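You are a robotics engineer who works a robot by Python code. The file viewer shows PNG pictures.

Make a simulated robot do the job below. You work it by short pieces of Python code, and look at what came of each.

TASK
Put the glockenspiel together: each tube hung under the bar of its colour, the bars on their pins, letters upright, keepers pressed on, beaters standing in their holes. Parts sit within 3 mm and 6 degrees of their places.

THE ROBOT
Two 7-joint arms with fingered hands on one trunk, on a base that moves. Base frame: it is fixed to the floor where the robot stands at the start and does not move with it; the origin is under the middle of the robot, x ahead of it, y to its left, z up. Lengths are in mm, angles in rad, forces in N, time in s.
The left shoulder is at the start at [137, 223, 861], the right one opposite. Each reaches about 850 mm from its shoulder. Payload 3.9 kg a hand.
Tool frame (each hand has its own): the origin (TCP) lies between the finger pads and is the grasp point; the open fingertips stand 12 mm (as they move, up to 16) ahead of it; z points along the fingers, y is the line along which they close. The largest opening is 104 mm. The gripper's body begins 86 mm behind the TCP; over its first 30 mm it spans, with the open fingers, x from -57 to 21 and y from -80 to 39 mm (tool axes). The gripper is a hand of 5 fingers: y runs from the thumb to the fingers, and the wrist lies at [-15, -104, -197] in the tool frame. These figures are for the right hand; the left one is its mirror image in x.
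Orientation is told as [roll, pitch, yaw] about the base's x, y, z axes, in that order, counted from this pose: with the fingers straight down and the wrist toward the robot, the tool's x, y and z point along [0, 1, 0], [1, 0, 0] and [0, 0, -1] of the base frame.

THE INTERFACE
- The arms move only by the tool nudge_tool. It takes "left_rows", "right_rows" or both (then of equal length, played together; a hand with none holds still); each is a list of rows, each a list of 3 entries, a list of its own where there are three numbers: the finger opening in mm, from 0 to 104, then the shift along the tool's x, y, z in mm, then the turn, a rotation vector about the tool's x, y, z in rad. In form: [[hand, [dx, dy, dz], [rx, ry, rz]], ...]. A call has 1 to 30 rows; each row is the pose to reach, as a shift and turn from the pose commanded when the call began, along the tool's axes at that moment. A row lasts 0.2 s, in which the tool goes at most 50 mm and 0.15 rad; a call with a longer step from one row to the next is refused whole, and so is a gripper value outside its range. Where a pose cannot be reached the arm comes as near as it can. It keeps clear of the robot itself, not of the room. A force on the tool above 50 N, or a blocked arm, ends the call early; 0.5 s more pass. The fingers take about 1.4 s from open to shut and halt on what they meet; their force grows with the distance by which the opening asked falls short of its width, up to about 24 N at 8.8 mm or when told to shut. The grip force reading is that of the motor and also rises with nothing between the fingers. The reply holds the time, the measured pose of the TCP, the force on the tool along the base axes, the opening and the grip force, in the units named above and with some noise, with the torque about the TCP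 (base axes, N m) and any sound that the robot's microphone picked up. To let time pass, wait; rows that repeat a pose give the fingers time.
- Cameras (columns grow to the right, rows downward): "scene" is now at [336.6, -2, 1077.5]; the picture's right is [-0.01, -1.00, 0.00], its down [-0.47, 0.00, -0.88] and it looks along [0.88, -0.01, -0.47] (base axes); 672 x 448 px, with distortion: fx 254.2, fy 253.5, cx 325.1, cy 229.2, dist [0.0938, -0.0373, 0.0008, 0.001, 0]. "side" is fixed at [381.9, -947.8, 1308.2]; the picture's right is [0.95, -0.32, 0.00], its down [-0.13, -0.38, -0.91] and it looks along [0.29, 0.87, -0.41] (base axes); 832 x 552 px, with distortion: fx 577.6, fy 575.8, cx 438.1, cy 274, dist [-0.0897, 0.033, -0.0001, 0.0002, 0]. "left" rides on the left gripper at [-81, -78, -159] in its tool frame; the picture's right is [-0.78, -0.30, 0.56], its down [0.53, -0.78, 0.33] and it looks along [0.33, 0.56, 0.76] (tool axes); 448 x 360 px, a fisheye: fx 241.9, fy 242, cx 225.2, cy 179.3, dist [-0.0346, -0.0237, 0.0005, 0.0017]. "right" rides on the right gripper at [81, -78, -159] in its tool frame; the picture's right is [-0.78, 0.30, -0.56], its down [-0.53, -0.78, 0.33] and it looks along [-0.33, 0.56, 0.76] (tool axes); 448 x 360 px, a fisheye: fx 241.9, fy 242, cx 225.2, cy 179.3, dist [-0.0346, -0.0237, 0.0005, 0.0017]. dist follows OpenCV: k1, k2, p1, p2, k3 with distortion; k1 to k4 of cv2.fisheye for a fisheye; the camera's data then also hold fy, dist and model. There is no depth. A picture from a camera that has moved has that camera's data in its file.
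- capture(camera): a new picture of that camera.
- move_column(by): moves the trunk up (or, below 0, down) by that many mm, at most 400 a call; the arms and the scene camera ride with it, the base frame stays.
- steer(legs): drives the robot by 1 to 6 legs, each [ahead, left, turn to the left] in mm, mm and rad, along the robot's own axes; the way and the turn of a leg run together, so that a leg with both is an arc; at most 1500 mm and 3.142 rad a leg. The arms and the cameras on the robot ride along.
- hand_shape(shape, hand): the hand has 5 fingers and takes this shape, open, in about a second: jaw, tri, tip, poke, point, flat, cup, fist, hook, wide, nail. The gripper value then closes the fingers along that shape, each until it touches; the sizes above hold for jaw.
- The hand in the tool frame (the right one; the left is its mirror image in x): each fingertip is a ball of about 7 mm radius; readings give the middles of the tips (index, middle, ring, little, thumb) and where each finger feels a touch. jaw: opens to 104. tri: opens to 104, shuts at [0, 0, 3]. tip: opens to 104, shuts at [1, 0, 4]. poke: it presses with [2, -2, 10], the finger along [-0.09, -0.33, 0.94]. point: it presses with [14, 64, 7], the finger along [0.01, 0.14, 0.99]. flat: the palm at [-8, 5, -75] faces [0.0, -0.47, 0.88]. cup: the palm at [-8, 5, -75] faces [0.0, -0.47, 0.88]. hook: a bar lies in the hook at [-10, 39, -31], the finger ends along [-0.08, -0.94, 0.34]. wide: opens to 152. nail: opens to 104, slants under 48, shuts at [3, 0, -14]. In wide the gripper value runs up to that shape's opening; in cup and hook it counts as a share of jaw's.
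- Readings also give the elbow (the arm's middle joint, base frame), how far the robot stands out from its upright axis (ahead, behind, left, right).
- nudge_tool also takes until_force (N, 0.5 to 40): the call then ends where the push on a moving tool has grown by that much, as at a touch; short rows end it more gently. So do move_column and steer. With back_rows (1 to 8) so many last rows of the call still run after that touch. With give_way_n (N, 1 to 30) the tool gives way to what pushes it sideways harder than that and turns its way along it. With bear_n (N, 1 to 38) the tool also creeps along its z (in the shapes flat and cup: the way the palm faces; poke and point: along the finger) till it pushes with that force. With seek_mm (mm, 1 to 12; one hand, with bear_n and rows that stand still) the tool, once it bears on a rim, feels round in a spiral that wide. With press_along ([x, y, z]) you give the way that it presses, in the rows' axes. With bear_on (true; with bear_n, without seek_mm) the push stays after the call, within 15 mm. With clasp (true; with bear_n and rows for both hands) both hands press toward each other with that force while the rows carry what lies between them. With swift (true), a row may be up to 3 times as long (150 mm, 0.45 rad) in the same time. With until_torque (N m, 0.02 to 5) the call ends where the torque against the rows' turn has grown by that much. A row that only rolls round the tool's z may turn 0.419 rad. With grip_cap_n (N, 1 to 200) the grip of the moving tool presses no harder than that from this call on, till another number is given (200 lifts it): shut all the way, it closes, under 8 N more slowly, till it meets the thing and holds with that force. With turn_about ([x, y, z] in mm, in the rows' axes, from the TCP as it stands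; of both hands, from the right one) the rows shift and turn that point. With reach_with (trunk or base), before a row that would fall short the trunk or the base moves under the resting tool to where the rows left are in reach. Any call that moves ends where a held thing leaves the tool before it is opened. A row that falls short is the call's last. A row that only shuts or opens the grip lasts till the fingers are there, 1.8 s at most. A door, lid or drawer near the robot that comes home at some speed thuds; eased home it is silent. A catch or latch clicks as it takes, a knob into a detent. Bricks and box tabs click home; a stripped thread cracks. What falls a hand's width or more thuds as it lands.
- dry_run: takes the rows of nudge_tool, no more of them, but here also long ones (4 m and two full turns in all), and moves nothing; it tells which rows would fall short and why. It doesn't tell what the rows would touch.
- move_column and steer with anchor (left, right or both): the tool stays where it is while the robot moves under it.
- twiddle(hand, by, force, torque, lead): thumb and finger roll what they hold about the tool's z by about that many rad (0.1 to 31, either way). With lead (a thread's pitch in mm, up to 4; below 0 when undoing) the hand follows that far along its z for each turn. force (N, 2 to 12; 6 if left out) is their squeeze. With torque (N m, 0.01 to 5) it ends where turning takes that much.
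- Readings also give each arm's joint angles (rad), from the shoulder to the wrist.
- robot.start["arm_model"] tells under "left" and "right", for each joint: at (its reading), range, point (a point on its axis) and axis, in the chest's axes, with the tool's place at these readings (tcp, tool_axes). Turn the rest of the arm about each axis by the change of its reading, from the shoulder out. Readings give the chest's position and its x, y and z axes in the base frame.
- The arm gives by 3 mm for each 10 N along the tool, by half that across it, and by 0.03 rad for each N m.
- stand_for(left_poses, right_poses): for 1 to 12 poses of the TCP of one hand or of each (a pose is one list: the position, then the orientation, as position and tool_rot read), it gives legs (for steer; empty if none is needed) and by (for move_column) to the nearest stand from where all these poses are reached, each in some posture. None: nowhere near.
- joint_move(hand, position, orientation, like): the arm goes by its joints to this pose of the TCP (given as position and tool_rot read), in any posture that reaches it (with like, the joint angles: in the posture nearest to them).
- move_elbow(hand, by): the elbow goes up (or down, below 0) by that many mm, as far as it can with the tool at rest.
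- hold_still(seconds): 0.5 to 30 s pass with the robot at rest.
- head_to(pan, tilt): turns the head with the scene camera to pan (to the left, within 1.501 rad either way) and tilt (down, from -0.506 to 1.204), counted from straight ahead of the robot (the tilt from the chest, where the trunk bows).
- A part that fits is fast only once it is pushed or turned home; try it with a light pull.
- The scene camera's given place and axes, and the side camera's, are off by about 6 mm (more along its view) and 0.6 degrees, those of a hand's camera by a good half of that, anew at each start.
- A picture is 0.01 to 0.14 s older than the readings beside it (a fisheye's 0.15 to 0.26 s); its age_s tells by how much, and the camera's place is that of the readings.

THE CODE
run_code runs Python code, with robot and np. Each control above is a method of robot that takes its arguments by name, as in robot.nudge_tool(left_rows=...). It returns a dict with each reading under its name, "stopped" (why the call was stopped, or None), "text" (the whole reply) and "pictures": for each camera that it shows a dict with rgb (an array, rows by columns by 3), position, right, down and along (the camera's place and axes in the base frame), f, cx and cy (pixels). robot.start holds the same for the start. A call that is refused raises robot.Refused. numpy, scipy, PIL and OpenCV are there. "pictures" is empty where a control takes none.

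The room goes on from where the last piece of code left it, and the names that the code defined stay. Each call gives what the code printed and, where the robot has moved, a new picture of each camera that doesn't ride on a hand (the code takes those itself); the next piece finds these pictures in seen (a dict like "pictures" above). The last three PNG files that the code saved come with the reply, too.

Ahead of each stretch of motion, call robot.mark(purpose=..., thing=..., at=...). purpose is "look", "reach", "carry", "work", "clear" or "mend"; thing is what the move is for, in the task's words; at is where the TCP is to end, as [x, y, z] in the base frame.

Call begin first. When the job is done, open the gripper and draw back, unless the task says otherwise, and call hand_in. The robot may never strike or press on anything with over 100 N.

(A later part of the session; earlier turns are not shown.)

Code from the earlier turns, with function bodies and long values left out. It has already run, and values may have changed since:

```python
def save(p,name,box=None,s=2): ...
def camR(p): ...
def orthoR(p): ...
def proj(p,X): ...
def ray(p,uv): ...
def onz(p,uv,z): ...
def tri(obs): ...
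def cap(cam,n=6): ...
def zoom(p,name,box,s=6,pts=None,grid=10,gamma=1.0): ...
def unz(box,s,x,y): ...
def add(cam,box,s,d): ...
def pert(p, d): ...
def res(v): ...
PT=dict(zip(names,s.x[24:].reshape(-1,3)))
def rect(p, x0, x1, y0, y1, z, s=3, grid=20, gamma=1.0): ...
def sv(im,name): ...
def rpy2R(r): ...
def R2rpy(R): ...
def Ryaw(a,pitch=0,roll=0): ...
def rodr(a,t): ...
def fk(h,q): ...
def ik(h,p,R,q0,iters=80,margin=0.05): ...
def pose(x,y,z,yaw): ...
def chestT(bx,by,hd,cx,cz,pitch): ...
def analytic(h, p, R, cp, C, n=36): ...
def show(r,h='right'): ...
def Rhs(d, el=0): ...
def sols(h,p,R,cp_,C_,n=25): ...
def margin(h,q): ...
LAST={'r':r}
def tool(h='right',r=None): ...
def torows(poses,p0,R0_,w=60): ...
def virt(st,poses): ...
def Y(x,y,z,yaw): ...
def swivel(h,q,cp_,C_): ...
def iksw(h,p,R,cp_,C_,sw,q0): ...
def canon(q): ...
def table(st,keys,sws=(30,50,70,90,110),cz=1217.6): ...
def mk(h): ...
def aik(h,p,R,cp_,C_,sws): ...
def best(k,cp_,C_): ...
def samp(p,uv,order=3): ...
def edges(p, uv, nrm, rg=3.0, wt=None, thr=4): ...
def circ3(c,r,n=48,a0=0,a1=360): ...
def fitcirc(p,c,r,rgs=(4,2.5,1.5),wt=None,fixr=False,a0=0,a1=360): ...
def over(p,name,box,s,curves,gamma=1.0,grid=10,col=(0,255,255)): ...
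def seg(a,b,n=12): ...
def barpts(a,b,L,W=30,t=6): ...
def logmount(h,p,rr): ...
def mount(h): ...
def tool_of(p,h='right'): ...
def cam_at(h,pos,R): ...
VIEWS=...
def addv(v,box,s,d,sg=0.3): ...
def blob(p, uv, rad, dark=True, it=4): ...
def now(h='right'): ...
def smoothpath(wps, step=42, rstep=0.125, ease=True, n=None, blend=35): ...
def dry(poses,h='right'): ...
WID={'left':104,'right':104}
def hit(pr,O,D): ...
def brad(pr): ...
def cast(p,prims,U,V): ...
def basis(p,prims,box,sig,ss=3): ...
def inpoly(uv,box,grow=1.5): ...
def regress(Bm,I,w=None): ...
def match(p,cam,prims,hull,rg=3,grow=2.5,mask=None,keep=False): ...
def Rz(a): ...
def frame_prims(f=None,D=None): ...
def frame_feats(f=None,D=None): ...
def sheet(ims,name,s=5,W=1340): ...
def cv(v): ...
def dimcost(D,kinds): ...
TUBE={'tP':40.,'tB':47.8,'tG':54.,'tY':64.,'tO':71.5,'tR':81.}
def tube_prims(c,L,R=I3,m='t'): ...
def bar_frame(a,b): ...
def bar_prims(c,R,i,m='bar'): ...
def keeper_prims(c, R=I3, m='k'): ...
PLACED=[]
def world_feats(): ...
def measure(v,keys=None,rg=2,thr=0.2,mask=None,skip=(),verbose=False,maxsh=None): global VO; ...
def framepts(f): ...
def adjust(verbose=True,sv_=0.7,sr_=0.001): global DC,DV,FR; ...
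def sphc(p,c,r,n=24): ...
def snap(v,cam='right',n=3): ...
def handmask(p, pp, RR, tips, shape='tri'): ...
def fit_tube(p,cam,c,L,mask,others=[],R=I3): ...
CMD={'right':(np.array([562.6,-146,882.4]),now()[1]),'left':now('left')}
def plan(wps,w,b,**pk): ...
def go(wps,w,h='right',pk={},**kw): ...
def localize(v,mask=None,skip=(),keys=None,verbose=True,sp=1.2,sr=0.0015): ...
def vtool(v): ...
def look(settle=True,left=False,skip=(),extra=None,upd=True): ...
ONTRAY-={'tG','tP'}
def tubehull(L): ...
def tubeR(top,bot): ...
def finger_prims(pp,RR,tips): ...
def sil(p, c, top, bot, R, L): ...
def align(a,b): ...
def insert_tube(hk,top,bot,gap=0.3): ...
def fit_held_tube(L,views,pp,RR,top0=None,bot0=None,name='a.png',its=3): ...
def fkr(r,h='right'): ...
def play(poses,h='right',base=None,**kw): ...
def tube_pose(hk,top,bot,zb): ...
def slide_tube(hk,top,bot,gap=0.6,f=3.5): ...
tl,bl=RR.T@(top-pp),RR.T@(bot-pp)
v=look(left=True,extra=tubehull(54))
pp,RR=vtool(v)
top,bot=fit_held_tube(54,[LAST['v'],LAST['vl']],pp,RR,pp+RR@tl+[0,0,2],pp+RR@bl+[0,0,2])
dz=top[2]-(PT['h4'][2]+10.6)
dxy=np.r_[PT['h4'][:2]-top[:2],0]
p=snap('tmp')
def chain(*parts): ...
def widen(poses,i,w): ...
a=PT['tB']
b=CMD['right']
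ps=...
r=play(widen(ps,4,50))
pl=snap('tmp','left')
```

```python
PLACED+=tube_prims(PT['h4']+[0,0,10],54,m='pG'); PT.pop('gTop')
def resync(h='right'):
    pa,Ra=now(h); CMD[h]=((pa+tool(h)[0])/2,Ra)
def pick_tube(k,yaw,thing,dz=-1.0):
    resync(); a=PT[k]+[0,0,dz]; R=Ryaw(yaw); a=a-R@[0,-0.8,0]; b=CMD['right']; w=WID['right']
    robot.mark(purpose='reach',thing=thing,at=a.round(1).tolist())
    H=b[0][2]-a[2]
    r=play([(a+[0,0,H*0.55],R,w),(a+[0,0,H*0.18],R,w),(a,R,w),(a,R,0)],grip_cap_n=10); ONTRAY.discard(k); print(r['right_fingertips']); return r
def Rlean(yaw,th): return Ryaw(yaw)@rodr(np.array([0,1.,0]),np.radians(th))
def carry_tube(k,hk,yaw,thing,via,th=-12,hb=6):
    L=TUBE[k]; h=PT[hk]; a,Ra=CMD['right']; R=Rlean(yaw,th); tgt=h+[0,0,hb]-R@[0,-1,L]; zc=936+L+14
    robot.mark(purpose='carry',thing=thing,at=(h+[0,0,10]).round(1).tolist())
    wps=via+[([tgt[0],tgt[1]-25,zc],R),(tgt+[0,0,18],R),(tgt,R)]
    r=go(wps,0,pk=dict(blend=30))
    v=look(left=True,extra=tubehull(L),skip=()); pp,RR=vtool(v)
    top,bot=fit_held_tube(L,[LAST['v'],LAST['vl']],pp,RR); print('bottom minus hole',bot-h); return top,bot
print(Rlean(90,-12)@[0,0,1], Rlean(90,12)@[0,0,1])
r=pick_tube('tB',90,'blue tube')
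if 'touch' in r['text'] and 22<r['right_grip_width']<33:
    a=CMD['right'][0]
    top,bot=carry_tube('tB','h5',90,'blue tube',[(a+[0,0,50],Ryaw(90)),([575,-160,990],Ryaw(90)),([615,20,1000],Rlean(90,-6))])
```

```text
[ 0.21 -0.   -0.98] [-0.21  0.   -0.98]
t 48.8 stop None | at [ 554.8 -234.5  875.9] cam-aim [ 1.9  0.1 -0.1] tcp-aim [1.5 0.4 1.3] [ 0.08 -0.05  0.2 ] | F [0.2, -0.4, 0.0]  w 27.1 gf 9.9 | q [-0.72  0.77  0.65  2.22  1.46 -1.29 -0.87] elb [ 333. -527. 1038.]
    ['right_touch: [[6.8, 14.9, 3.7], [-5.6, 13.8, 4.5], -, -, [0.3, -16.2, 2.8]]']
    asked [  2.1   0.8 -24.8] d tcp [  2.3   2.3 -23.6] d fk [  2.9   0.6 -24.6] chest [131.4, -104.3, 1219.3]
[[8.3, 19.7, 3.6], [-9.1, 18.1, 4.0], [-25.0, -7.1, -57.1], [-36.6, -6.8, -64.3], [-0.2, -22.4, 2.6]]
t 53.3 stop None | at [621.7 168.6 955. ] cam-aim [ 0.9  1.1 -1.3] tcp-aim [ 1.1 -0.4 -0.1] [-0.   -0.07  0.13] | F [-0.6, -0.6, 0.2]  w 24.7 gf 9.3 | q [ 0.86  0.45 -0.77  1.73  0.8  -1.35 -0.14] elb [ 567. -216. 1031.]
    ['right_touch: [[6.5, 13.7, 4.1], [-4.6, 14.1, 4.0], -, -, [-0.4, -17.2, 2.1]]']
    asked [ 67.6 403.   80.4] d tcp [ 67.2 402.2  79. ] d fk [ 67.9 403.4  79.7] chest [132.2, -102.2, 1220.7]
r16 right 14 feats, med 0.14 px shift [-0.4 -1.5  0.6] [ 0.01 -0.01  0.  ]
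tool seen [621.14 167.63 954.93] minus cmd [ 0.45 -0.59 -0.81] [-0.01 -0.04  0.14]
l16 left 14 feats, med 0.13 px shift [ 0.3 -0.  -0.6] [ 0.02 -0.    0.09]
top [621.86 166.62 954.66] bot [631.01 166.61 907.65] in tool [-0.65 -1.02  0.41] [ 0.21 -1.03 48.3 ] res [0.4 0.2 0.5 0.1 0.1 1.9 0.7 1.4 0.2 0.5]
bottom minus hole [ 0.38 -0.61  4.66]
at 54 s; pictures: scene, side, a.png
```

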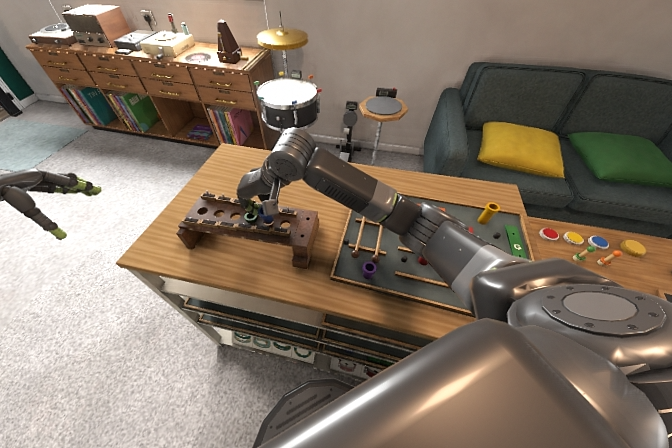

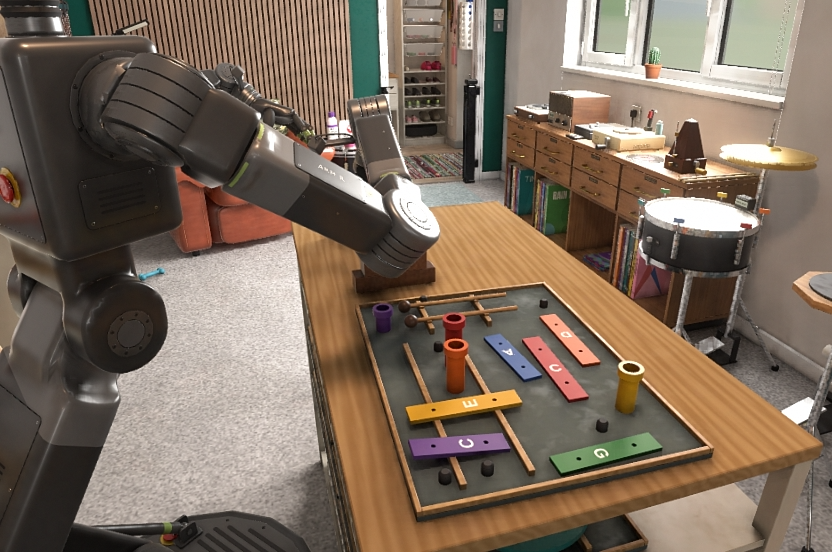

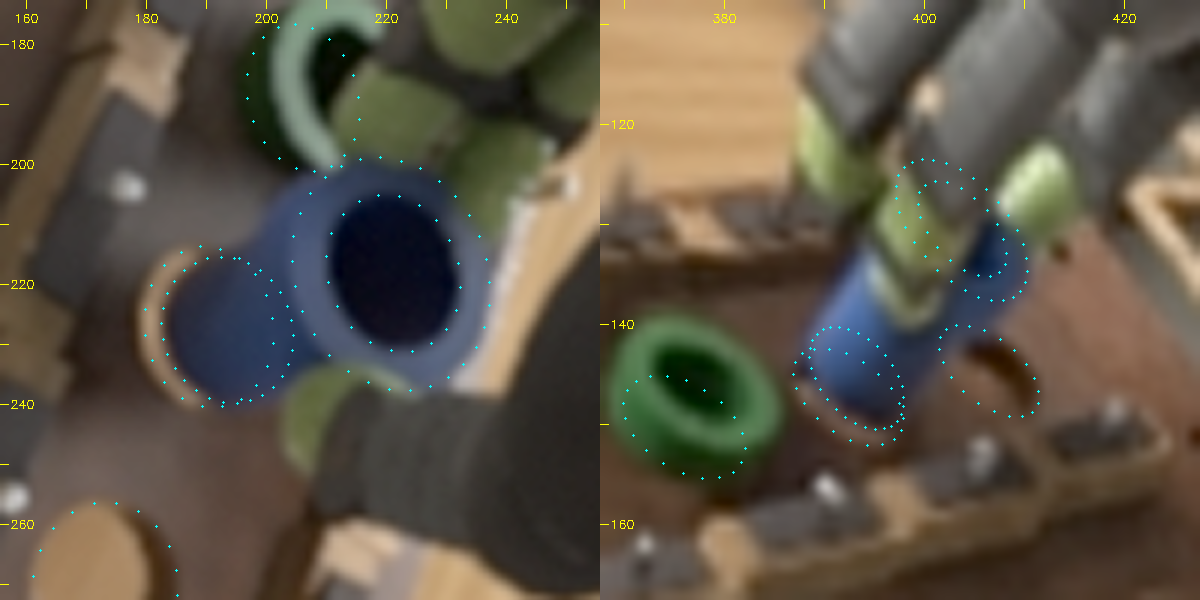

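```python
def hang(hk,top,bot,f=5):
    pp,RR=CMD['right']; h=PT[hk]; L=np.linalg.norm(top-bot); ax=(top-bot)/L; bl=RR.T@(bot-pp); th0=np.arccos(ax[2]); hi=-np.r_[ax[:2],0]/np.linalg.norm(ax[:2]); up=np.array([0,0,1.])
    def pose(bc,fr):
        a=up*np.cos(th0*fr)-hi*np.sin(th0*fr); Rn=align(ax,a)@RR; return (bc(a)-Rn@bl,Rn,0)
    rows=[pose(lambda a:h+hi*s+up*z,1) for s,z in((1.6,min(3.2,bot[2]-h[2])),(1.3,0.8),(0.3,-1.8))]
    end=pose(lambda a:h,0); dep=end[0][2]-(h[2]+12.0); dep=min(dep,L-10.3)
    for d in np.linspace(6,dep,int(np.ceil((dep-6)/7))+1):
        fr=np.clip(1-(d-3)/min(22,dep-3),0,1); rows.append(pose(lambda a:h-up*3-a*(d-3)/a[2],fr))
    r=play(rows,until_force=f); tp=CMD['right'][0]+CMD['right'][1]@(RR.T@(top-pp)); print('collar above deck %.1f'%(tp[2]-10-h[2]),tp[:2]-h[:2]); return tp[2]-10-h[2]
gap=hang('h5',top,bot)
p=snap('tmp'); zoom(p,'a.png',(150,150,290,290),4,gamma=0.7)
```

```text
t 56.2 stop None | at [631.6 170.3 916.2] cam-aim [1.5 2.4 0.9] tcp-aim [1.7 1.7 1.6] [ 0.07 -0.31  0.09] | F [1.0, 0.8, 2.7]  w 24.5 gf 9.7 | q [ 0.83  0.44 -0.72  1.55  0.96 -1.28 -0.24] elb [ 557. -212. 1026.]
    ['right_touch: [[6.0, 15.2, 3.9], [-6.4, 13.7, 3.8], -, -, [-0.2, -17.2, 3.0]]']
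    asked [  8.8   0.6 -39.9] d tcp [  9.9   2.3 -39. ] d fk [  9.1   0.6 -38.6] chest [132.1, -102.3, 1220.8]
collar above deck 2.8 [1.63 2.06]
at 56 s; pictures: scene, side, a.png
```

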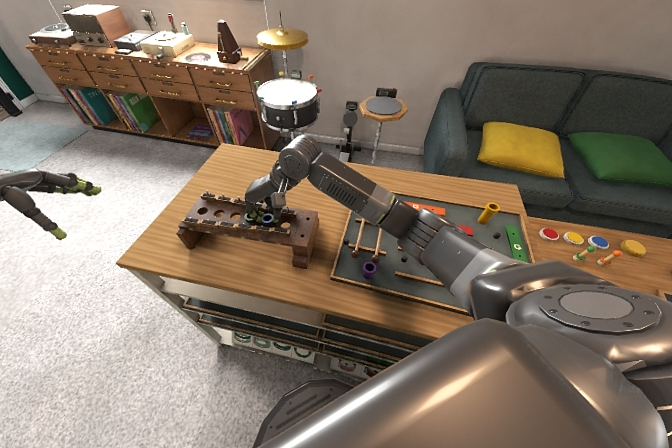

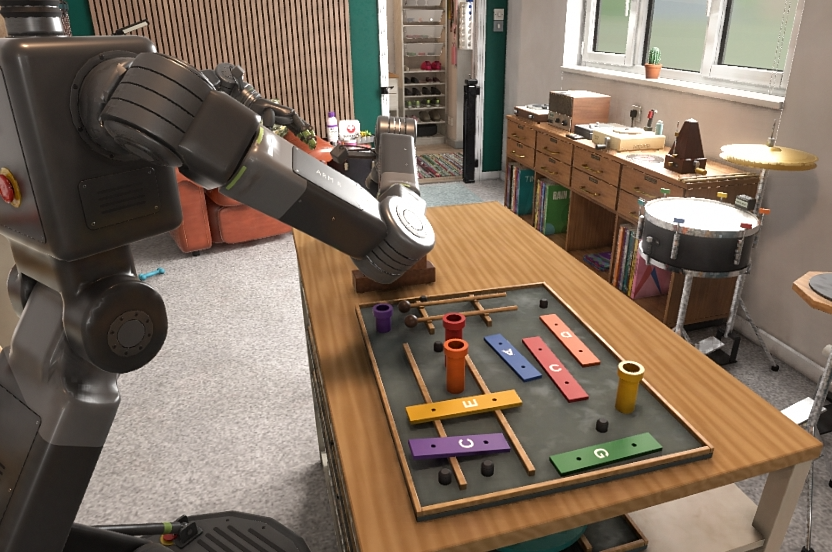

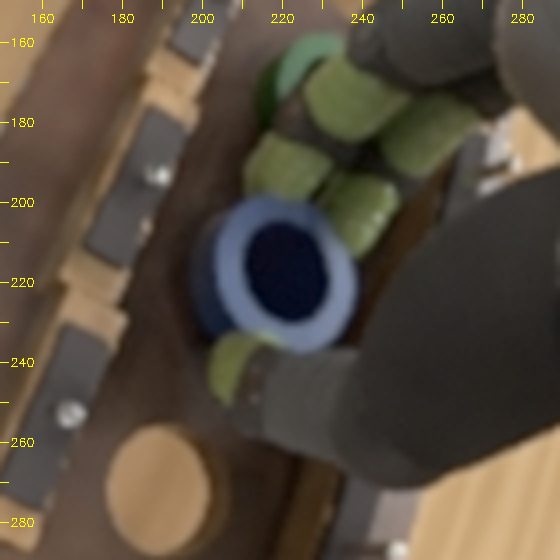

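```python
ps_=snap('tmp','side'); print(fit_tube(ps_,'side',PT['tP'],40,None)[:2]); ps_=snap('tmp','scene'); print(fit_tube(ps_,'scene',PT['tP'],40,None)[:2])
def release(thing,w,up=0.8):
    b=CMD['right']; robot.mark(purpose='clear',thing=thing,at=(b[0]+[0,0,25]).round(1).tolist())
    return play([(b[0]+[0,0,up],b[1],w),(b[0]+[0,0,up],b[1],w)],base=b)
def to_tube(k,yaw,thing,via,w0):
    a=PT[k]; b=CMD['right']; robot.mark(purpose='reach',thing=thing,at=(a-[0,0,1]).round(1).tolist())
    ps=plan([(b[0]+[0,0,55],b[1])]+via+[(a+[0,0,50],Ryaw(yaw)),(a+[0,0,26],Ryaw(yaw))],w0,b,blend=30)
    return play(widen(ps,3,50))
r=release('blue tube',34); PLACED+=tube_prims(PT['h5']+[0,0,10],48,m='pB')
r=to_tube('tP',88,'purple tube',[([610,20,975],Ryaw(89)),(PT['tP']+[8,25,80],Ryaw(88))],34)
p=snap('tmp'); pp,RR=tool_of(VIEWS['tmp'][1]); m=fit_tube(p,'right',PT['tP'],40,handmask(p,pp,RR,r['right_fingertips'])); print(m and m[:2])
pl=snap('tmp','left')
sv(np.hstack([over(p,None,(150,170,270,290),5,[circ3(PT['tP'],16,30)],gamma=0.7),zoom(pl,None,(355,115,415,175),10,gamma=0.7)]),'a.png')
```

```text
(array([ 565.42, -115.38,  868.3 ]), np.float64(0.2109873148871099))
(array([ 565.08, -115.47,  868.3 ]), np.float64(0.06268124129185627))
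t 58.0 stop None | at [630.9 168.4 916.6] cam-aim [-1.3 -1.6 -1.1] tcp-aim [-0.1 -2.2  0.3] [-0.09  0.01 -0.14] | F [0.9, -2.4, 1.7]  w 33.5 gf 0.1 | q [ 0.83  0.44 -0.72  1.55  0.96 -1.29 -0.24] elb [ 557. -212. 1026.]
    ['right_touch: [-, [-7.6, 34.2, 2.2], -, -, -]']
    asked [0.  0.  0.8] d tcp [-0.2 -1.8  0.7] d fk [-0.1 -1.  -0.2] chest [132.1, -102.9, 1220.4]
t 61.4 stop None | at [ 563.1 -117.   895.8] cam-aim [-1.7 -1.3  0.8] tcp-aim [-1.8 -2.7  2.2] [-0.17  0.24 -0.18] | F [0.3, 0.1, 0.2]  w 49.5 gf 0.0 | q [-0.29  1.17  0.04  2.27  1.28 -0.99 -0.3 ] elb [ 470. -507. 1090.]
    asked [ -66.8 -285.3  -22.7] d tcp [ -68.5 -285.8  -20.8] d fk [ -68.1 -284.5  -21.9] chest [132.2, -104.1, 1217.0]
(array([ 566.95, -115.45,  868.3 ]), np.float64(0.018276371399844994))
at 61 s; pictures: scene, side, a.png
```

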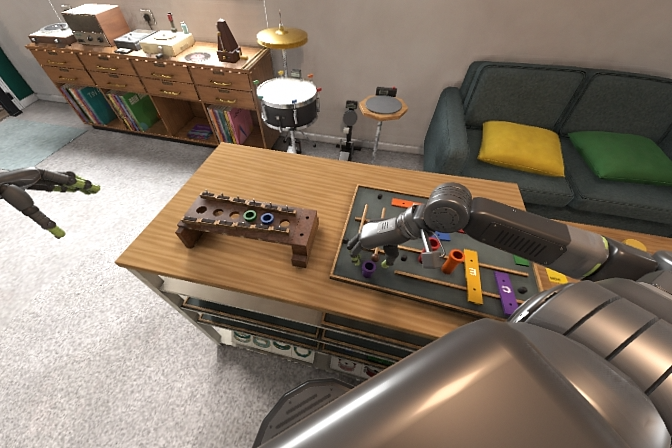

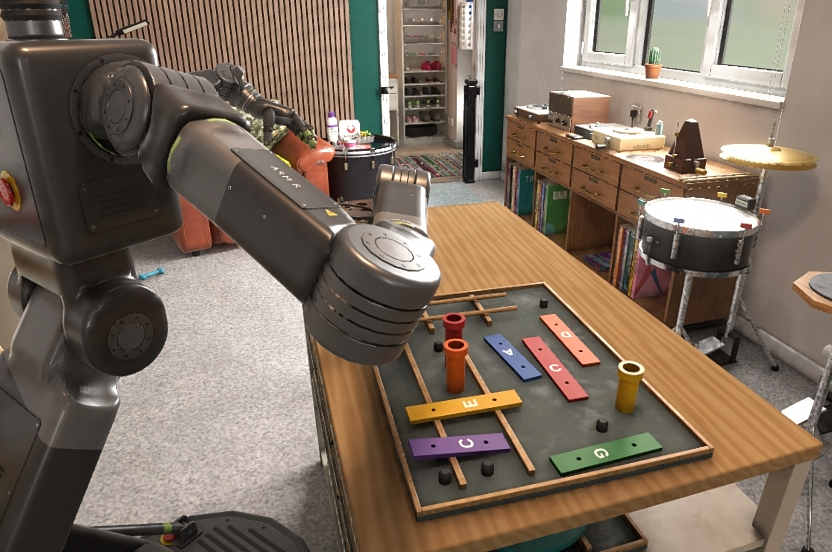

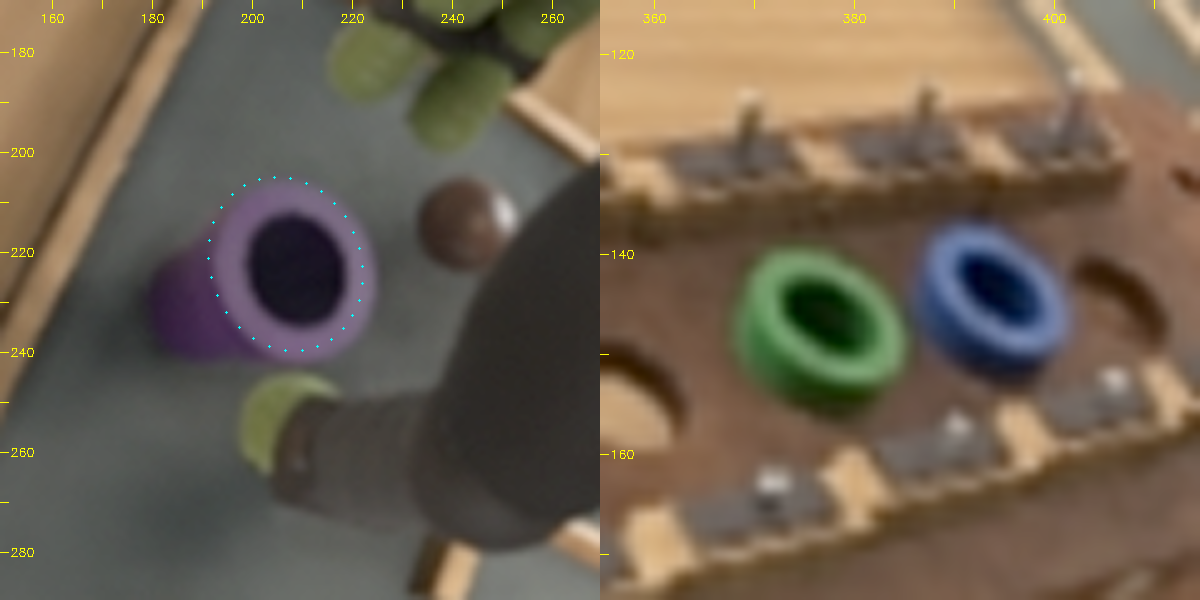

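```python
PT['tP']=np.array([565.8,-115.4,868.3])
r=pick_tube('tP',88,'purple tube')
if 'touch' in r['text'] and 22<r['right_grip_width']<33:
    a=CMD['right'][0]
    top,bot=carry_tube('tP','h6',90,'purple tube',[(a+[0,0,50],Ryaw(88)),([590,-50,985],Rlean(90,-4))])
```

```text
t 63.8 stop None | at [ 566.4 -113.9  867.6] cam-aim [0.5 1.  0. ] tcp-aim [0.7 0.4 0.5] [-0.05 -0.18 -0.15] | F [0.5, -0.4, 0.9]  w 28.6 gf 5.7 | q [-0.26  1.13 -0.04  2.22  1.23 -0.96 -0.34] elb [ 466. -503. 1076.]
    ['right_touch: [-, [-4.9, 9.7, 3.7], -, -, [0.1, -20.1, 3.0]]']
    asked [  2.8   2.4 -28.5] d tcp [  3.5   3.5 -28.7] d fk [  4.    2.1 -27.4] chest [132.2, -104.0, 1217.0]
[[8.1, 19.0, 4.4], [-8.6, 15.1, 4.0], [-24.9, -6.4, -55.1], [-36.2, -7.5, -60.6], [-0.6, -26.8, 2.6]]
t 67.1 stop None | at [623.6 121.9 947.4] cam-aim [ 1.2  0.5 -1.1] tcp-aim [ 0.8  0.6 -0.4] [0.24 0.12 0.1 ] | F [0.0, 0.3, -0.1]  w 22.8 gf 7.2 | q [ 0.78  0.57 -0.7   1.87  0.84 -1.36 -0.14] elb [ 565. -261. 1023.]
    ['right_touch: [[7.4, 13.0, 3.7], [-6.9, 10.5, 3.6], -, -, [0.3, -17.7, 3.7]]']
    asked [ 56.8 235.9  80.8] d tcp [ 56.9 236.1  79.9] d fk [ 56.7 236.4  81.6] chest [132.5, -102.3, 1217.6]
r17 right 13 feats, med 0.16 px shift [-1.1 -0.9  0.1] [-0.05  0.1   0.02]
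tool seen [622.87 120.79 947.08] minus cmd [ 0.28 -0.55 -1.04] [0.25 0.07 0.01]
l17 left 16 feats, med 0.07 px shift [ 0.7 -2.   0.4] [0.02 0.03 0.06]
top [623.36 118.5  946.86] bot [631.09 119.   907.62] in tool [-0.44 -2.29  0.3 ] [ 0.11 -1.96 40.3 ] res [-0.8 -0.2  0.4  0.1 -0.9 -3.2  0.4  1.3 -0.   0.5]
bottom minus hole [ 0.18 -1.33  4.63]
at 68 s; pictures: scene, side, a.png
```

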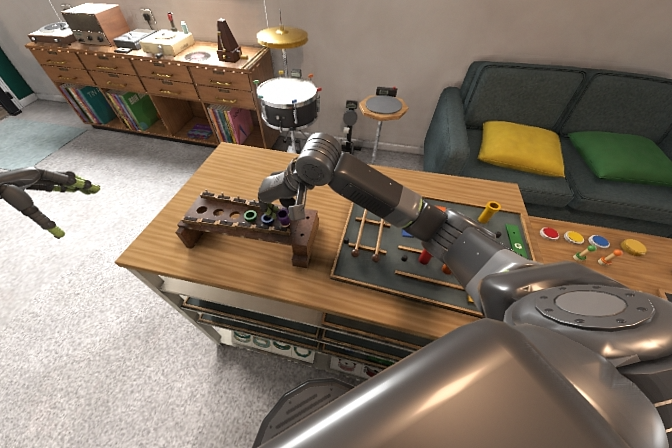

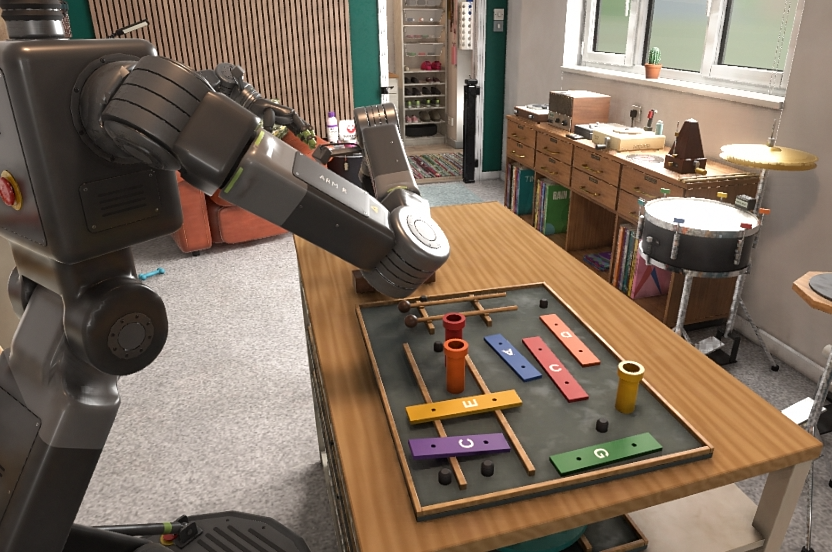

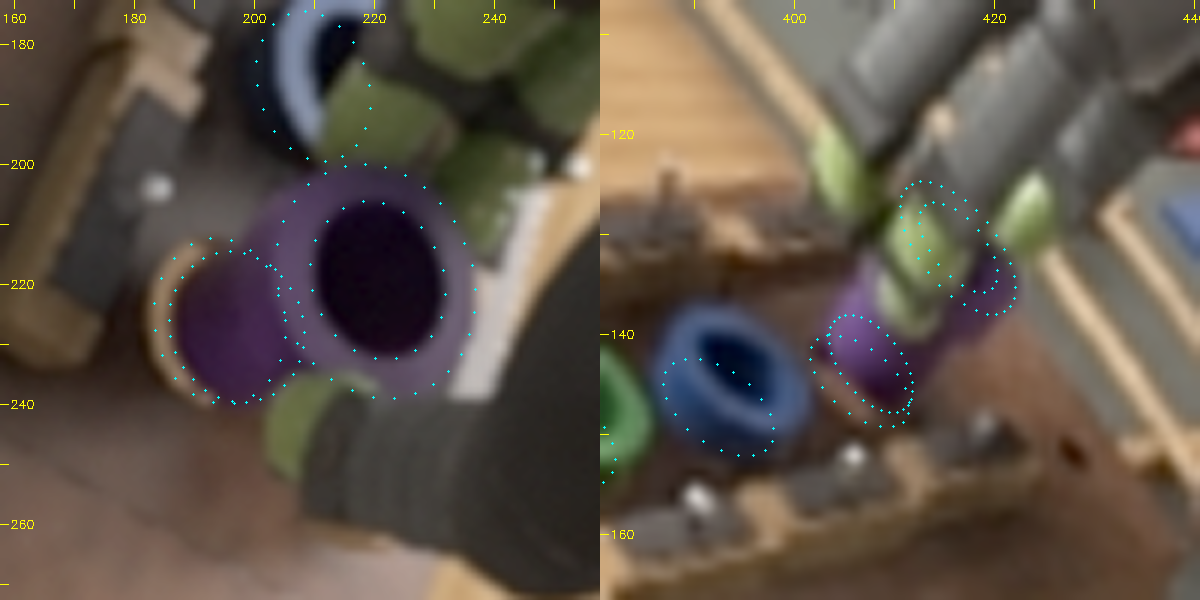

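```python
gap=hang('h6',top+[0,0.5,0],bot+[0,0.5,0])
if gap<4.5:
    r=release('purple tube',31); PLACED+=tube_prims(PT['h6']+[0,0,10],40,m='pP')
    r=to_tube('tY',45,'yellow tube',[([650,20,985],Ryaw(85)),([770,-340,985],Ryaw(50))],31)
    p=snap('tmp'); pp,RR=tool_of(VIEWS['tmp'][1]); m=fit_tube(p,'right',PT['tY'],64,handmask(p,pp,RR,r['right_fingertips'])); print(m and m[:2],PT['tY'])
    pl=snap('tmp','left')
    sv(np.hstack([over(p,None,(150,170,270,290),5,[circ3(PT['tY'],16,30)],gamma=0.7),zoom(pl,None,(360,115,420,175),10,gamma=0.7)]),'a.png')
```

```text
t 69.9 stop None | at [630.  122.9 915.9] cam-aim [-1.2  0.2 -0. ] tcp-aim [0.2 1.4 1.8] [-0.19 -0.02  0.09] | F [1.0, 0.5, 2.3]  w 24.1 gf 6.7 | q [ 0.76  0.55 -0.66  1.69  1.01 -1.32 -0.23] elb [ 562. -256. 1018.]
    ['right_touch: [[7.6, 12.6, 4.1], [-6.3, 10.8, 3.9], -, -, [1.5, -18.4, 3.8]]']
    asked [  7.6   1.3 -32.1] d tcp [  7.4   1.7 -30.7] d fk [  6.5   0.4 -32. ] chest [132.6, -102.3, 1217.6]
collar above deck 2.6 [-0.48  0.8 ]
t 70.9 stop None | at [629.5 122.6 916. ] cam-aim [-1.2 -0.9 -1.7] tcp-aim [0.2 0.3 0.2] [-0.07  0.05 -0.01] | F [0.5, 0.2, 0.6]  w 30.6 gf 0.1 | q [ 0.76  0.55 -0.67  1.69  1.01 -1.33 -0.23] elb [ 562. -256. 1018.]
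    ['right_touch: [-, [-7.8, 34.5, 2.2], -, -, -]']
    asked [0.  0.  0.8] d tcp [-0.5 -0.3  0.1] d fk [-1.1 -0.1 -0.2] chest [132.5, -102.4, 1217.6]
t 75.9 stop None | at [ 816.1 -431.1  920. ] cam-aim [-3.8 -0.   1.8] tcp-aim [-3.9 -1.8  2.5] [ 0.17 -0.13 -0.07] | F [0.1, -0.3, 0.3]  w 49.7 gf 0.0 | q [-0.3   1.05  0.76  1.27  1.42 -1.29 -0.78] elb [ 448. -506. 1071.]
    asked [ 190.  -553.2    1.2] d tcp [ 185.9 -555.2    3.5] d fk [ 188.6 -552.8    3.8] chest [133.5, -104.1, 1218.4]
(array([ 821.22, -431.  ,  891.89]), np.float64(0.13391228093856397)) [ 819.97 -430.24  891.89]
at 76 s; pictures: scene, side, a.png
```

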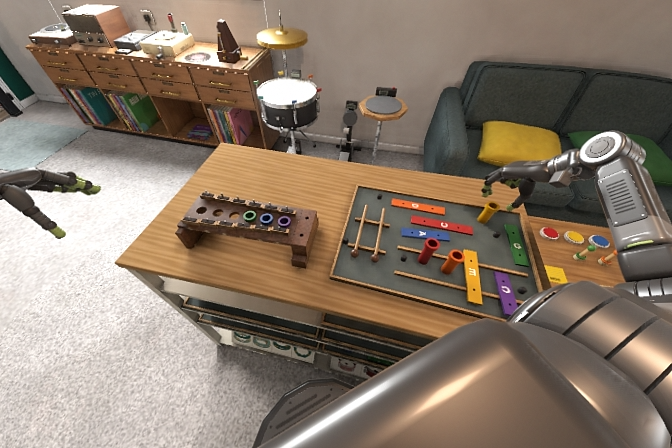

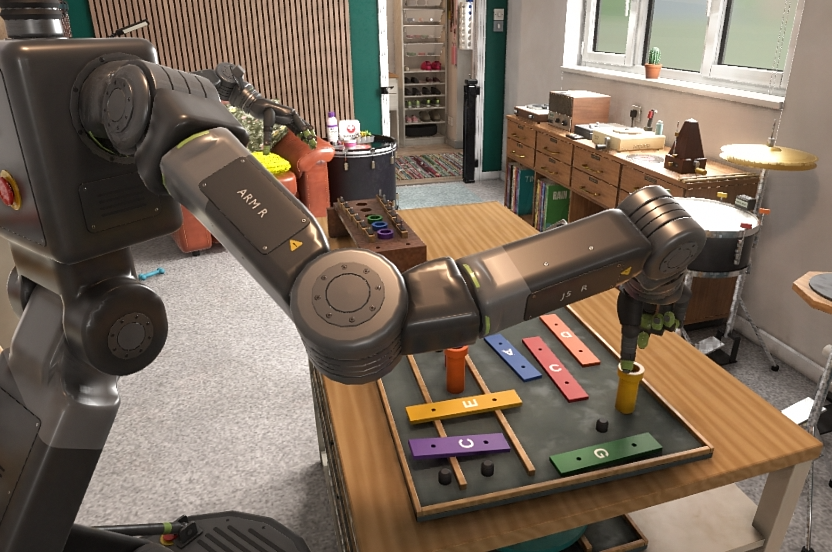

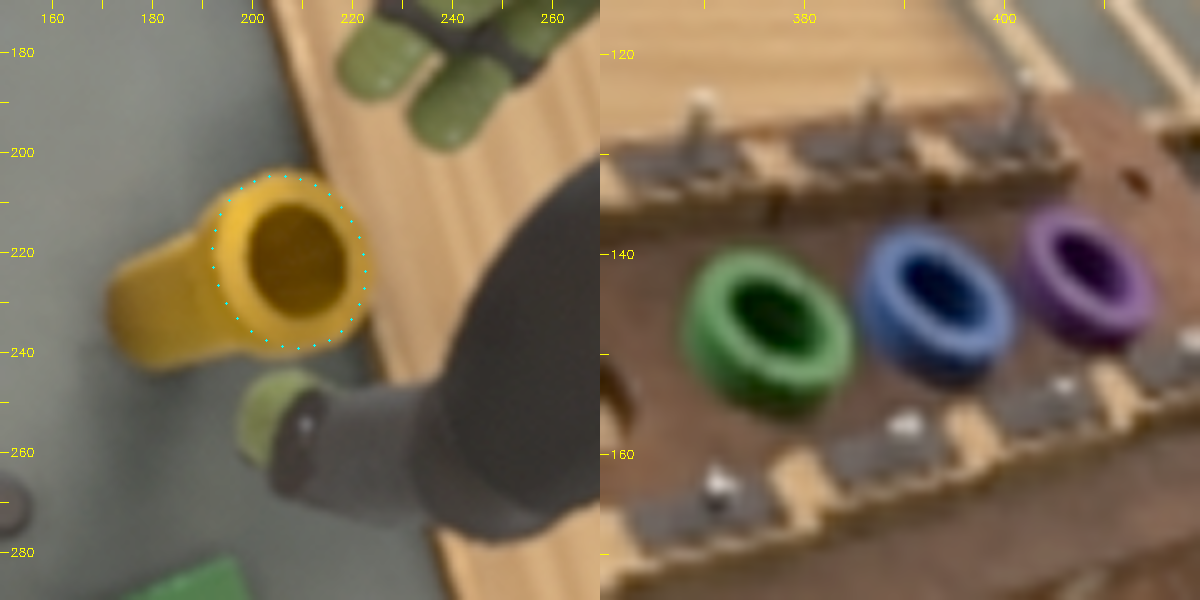

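```python
def pick_tube(k,yaw,thing,dz=-1.0):
    resync(); a=PT[k]+[0,0,dz]; R=Ryaw(yaw); a=a-R@[0,-0.3,0]; b=CMD['right']; w=WID['right']
    robot.mark(purpose='reach',thing=thing,at=a.round(1).tolist())
    H=b[0][2]-a[2]
    r=play([(a+[0,0,H*0.55],R,w),(a+[0,0,H*0.18],R,w),(a,R,w),(a,R,0),(a,R,0)],grip_cap_n=10); ONTRAY.discard(k); print(r['right_fingertips']); return r
r=pick_tube('tY',45,'yellow tube')
if 'touch' in r['text'] and 22<r['right_grip_width']<33:
    a=CMD['right'][0]
    top,bot=carry_tube('tY','h3',58,'yellow tube',[(a+[0,0,55],Ryaw(45)),([780,-330,1015],Ryaw(47)),([665,60,1020],Rlean(56,-6))])
```

```text
t 78.6 stop None | at [ 820.6 -428.6  887.6] cam-aim [-0.1  1.1 -4.2] tcp-aim [ 0.9  1.8 -2.4] [ 0.14 -0.12 -0.11] | F [0.3, 0.5, -0.1] [-0.15, -0.04, -0.01] w 26.3 gf 7.2 | q [-0.25  1.02  0.68  1.22  1.41 -1.23 -0.83] elb [ 451. -500. 1062.]
    ['right_touch: [[7.5, 15.9, 2.7], [-8.2, 16.7, 4.2], -, -, [-0.8, -14.9, 3.3]]']
    asked [  4.    1.1 -29.1] d tcp [  5.    3.8 -31.9] d fk [  4.2   2.1 -32. ] chest [133.6, -104.1, 1218.4]
[[9.6, 18.1, 3.6], [-8.9, 20.1, 3.9], [-24.9, -7.1, -59.1], [-36.3, -7.6, -64.9], [0.1, -20.4, 3.1]]
t 84.5 stop None | at [625.2 270.3 966.5] cam-aim [ 5.8  2.1 -6.2] tcp-aim [ 6.1  0.6 -4. ] [-0.17 -0.12  0.08] | F [0.4, -0.8, -0.2]  w 24.2 gf 10.1 | q [ 1.08  0.12 -0.96  1.36  0.42 -1.47  0.48] elb [ 545.  -93. 1072.]
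    ['right_touch: [[5.6, 13.9, 2.9], [-7.9, 16.7, 3.9], -, -, [-1.2, -14.6, 3.1]]']
    asked [-200.9  698.9   80.7] d tcp [-195.7  697.7   79.1] d fk [-196.7  699.    78.2] chest [132.6, -100.6, 1219.3]
r18 right 11 feats, med 0.09 px shift [-1.  -1.5  1.3] [0.01 0.07 0.07]
tool seen [624.06 269.76 966.56] minus cmd [ 4.77  0.87 -5.03] [-0.15 -0.16  0.02]
l18 left 12 feats, med 0.12 px shift [-0.8 -0.2 -0.2] [-0.01 -0.    0.06]
top [628.46 268.93 970.85] bot [636.69 260.65 907.88] in tool [-4.99  1.61 -3.31] [-2.77 -0.99 60.64] res [-0.1  0.3  0.6 -0.1 -1.1  0.6  0.6  1.4  0.1  3.5]
bottom minus hole [ 6.65 -0.34  4.89]
at 85 s; pictures: scene, side, a.png
```

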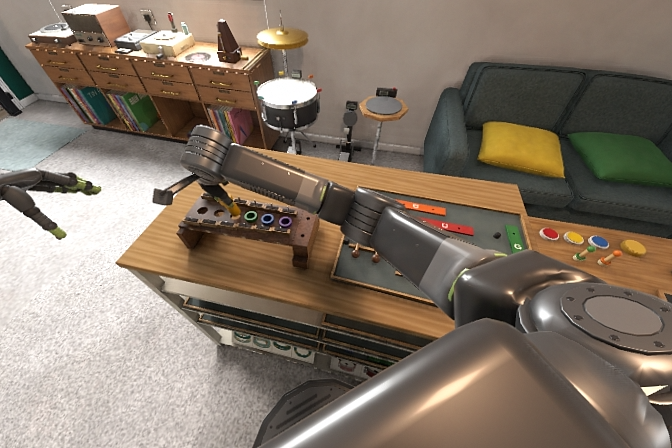

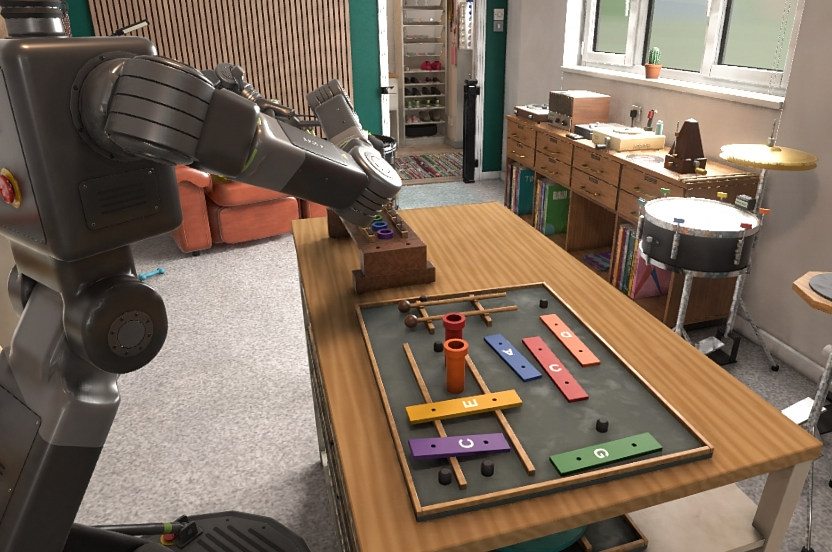

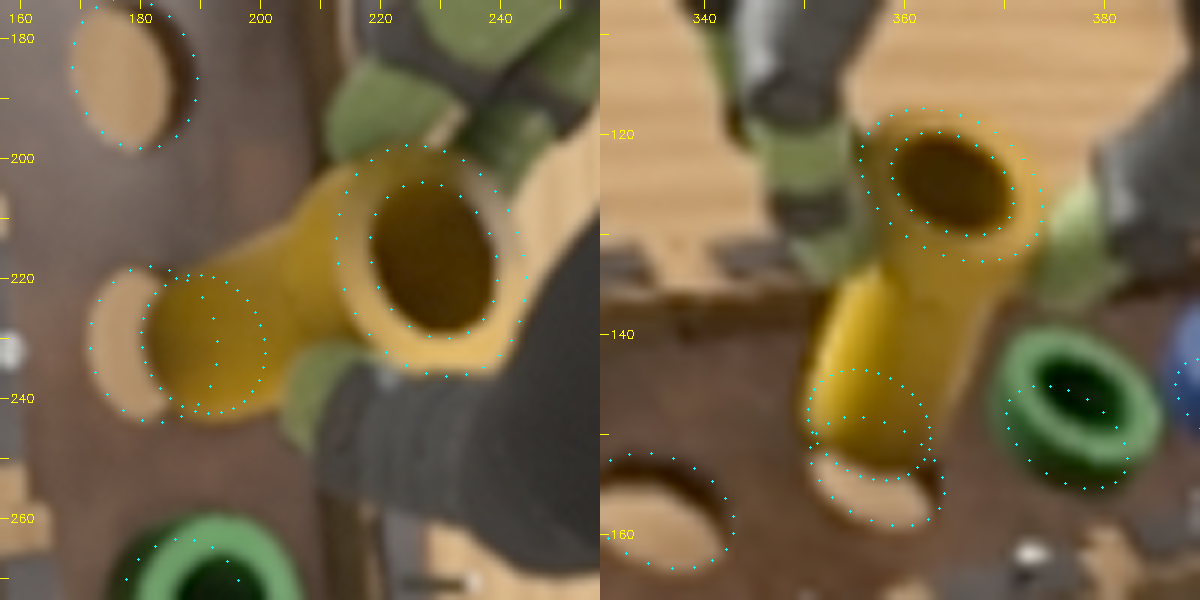

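```python
pp,RR=CMD['right']
for _ in range(3): top,bot=fit_held_tube(64,[LAST['v'],LAST['vl']],pp,RR,top,bot,its=2)
print(bot-PT['h3'])
```

```text
top [628.09 268.96 971.17] bot [636.58 260.67 908.16] in tool [-4.73  1.45 -3.69] [-2.73 -1.03 60.35] res [ 0.1  0.1  0.6 -0.2 -0.3  0.4  0.8  1.3  0.2  0.2]
top [627.98 268.98 971.28] bot [636.41 260.94 908.28] in tool [-4.66  1.41 -3.82] [-2.47 -0.9  60.17] res [ 0.1  0.   0.6 -0.2 -0.1  0.5  0.6  1.3  0.1  0.1]
top [628.01 268.97 971.23] bot [636.55 260.67 908.22] in tool [-4.68  1.42 -3.77] [-2.71 -1.05 60.29] res [ 0.1  0.1  0.6 -0.2 -0.2  0.5  0.8  1.2  0.3 -0. ]
[ 6.51 -0.32  5.22]
at 85 s; pictures: a.png
```

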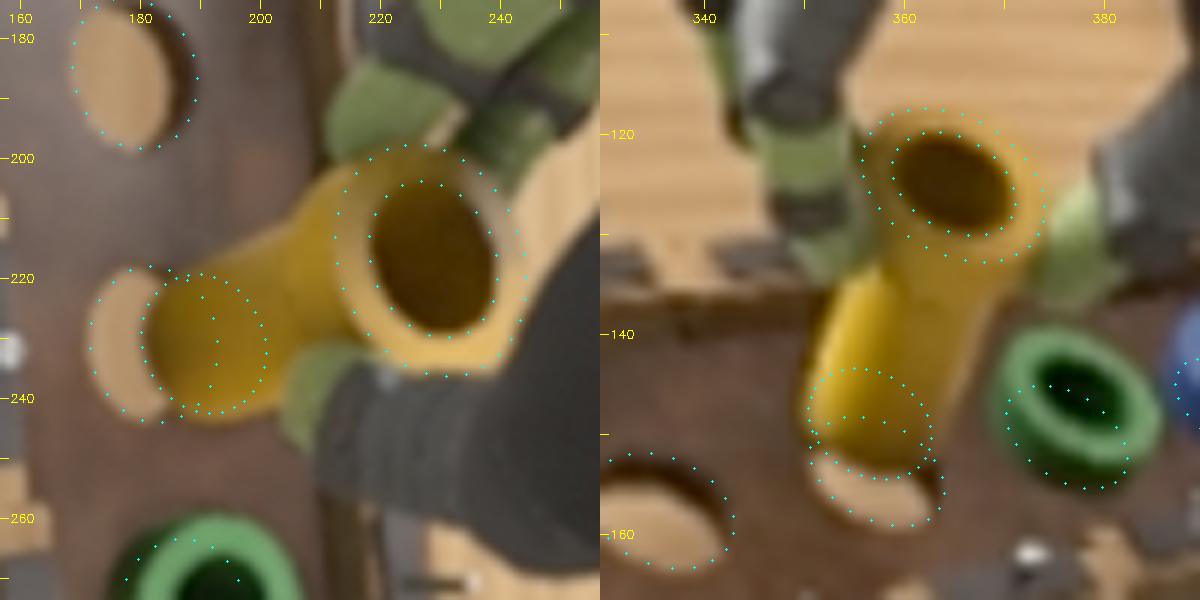

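```python
def recentre(hk,top,bot,L,gain=1.0,hb=4.5):
    pp,RR=CMD['right']; tl,bl=RR.T@(top-pp),RR.T@(bot-pp); ax=(top-bot)/L; hi=-np.r_[ax[:2],0]/np.linalg.norm(ax[:2])
    d=PT[hk]+hi*1.0+[0,0,hb]-bot; d[:2]*=gain; play([(pp+d,RR,0)])
    v=look(left=True,extra=tubehull(L)); pp,RR=vtool(v)
    top,bot=fit_held_tube(L,[LAST['v'],LAST['vl']],pp,RR,pp+RR@tl,pp+RR@bl); print('bottom minus hole',bot-PT[hk]); return top,bot
top,bot=recentre('h3',top,bot,64,0.75)
```

```text
t 85.6 stop None | at [619.9 270.7 966.8] cam-aim [-0.1  2.2  0.2] tcp-aim [0.5 0.1 1.7] [0.07 0.11 0.04] | F [-0.4, -0.9, -0.3]  w 24.2 gf 10.3 | q [ 1.08  0.12 -0.96  1.37  0.42 -1.48  0.48] elb [ 543.  -95. 1071.]
    ['right_touch: [[6.0, 13.6, 3.3], [-7.8, 16.5, 4.0], -, -, [-1.2, -15.5, 2.6]]']
    asked [-4.3 -0.3 -0.7] d tcp [-5.1  0.   0. ] d fk [-4.3  0.2  0.2] chest [132.5, -100.4, 1219.2]
r19 right 11 feats, med 0.12 px shift [-0.4 -1.5  0.3] [-0.    0.07 -0.04]
tool seen [619.62 269.91 966.25] minus cmd [-0.09  0.42  0.42] [0.04 0.06 0.04]
l19 left 11 feats, med 0.13 px shift [-0.5 -0.2 -0.3] [-0.    0.02  0.05]
top [623.68 269.12 970.77] bot [632.12 260.56 907.83] in tool [-4.72  1.48 -3.6 ] [-2.91 -1.27 60.39] res [ 0.1  0.   0.7 -0.2 -0.1  0.5  0.7  1.7  0.2 -0.1]
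bottom minus hole [ 2.07 -0.43  4.84]
at 86 s; pictures: scene, side, a.png
```

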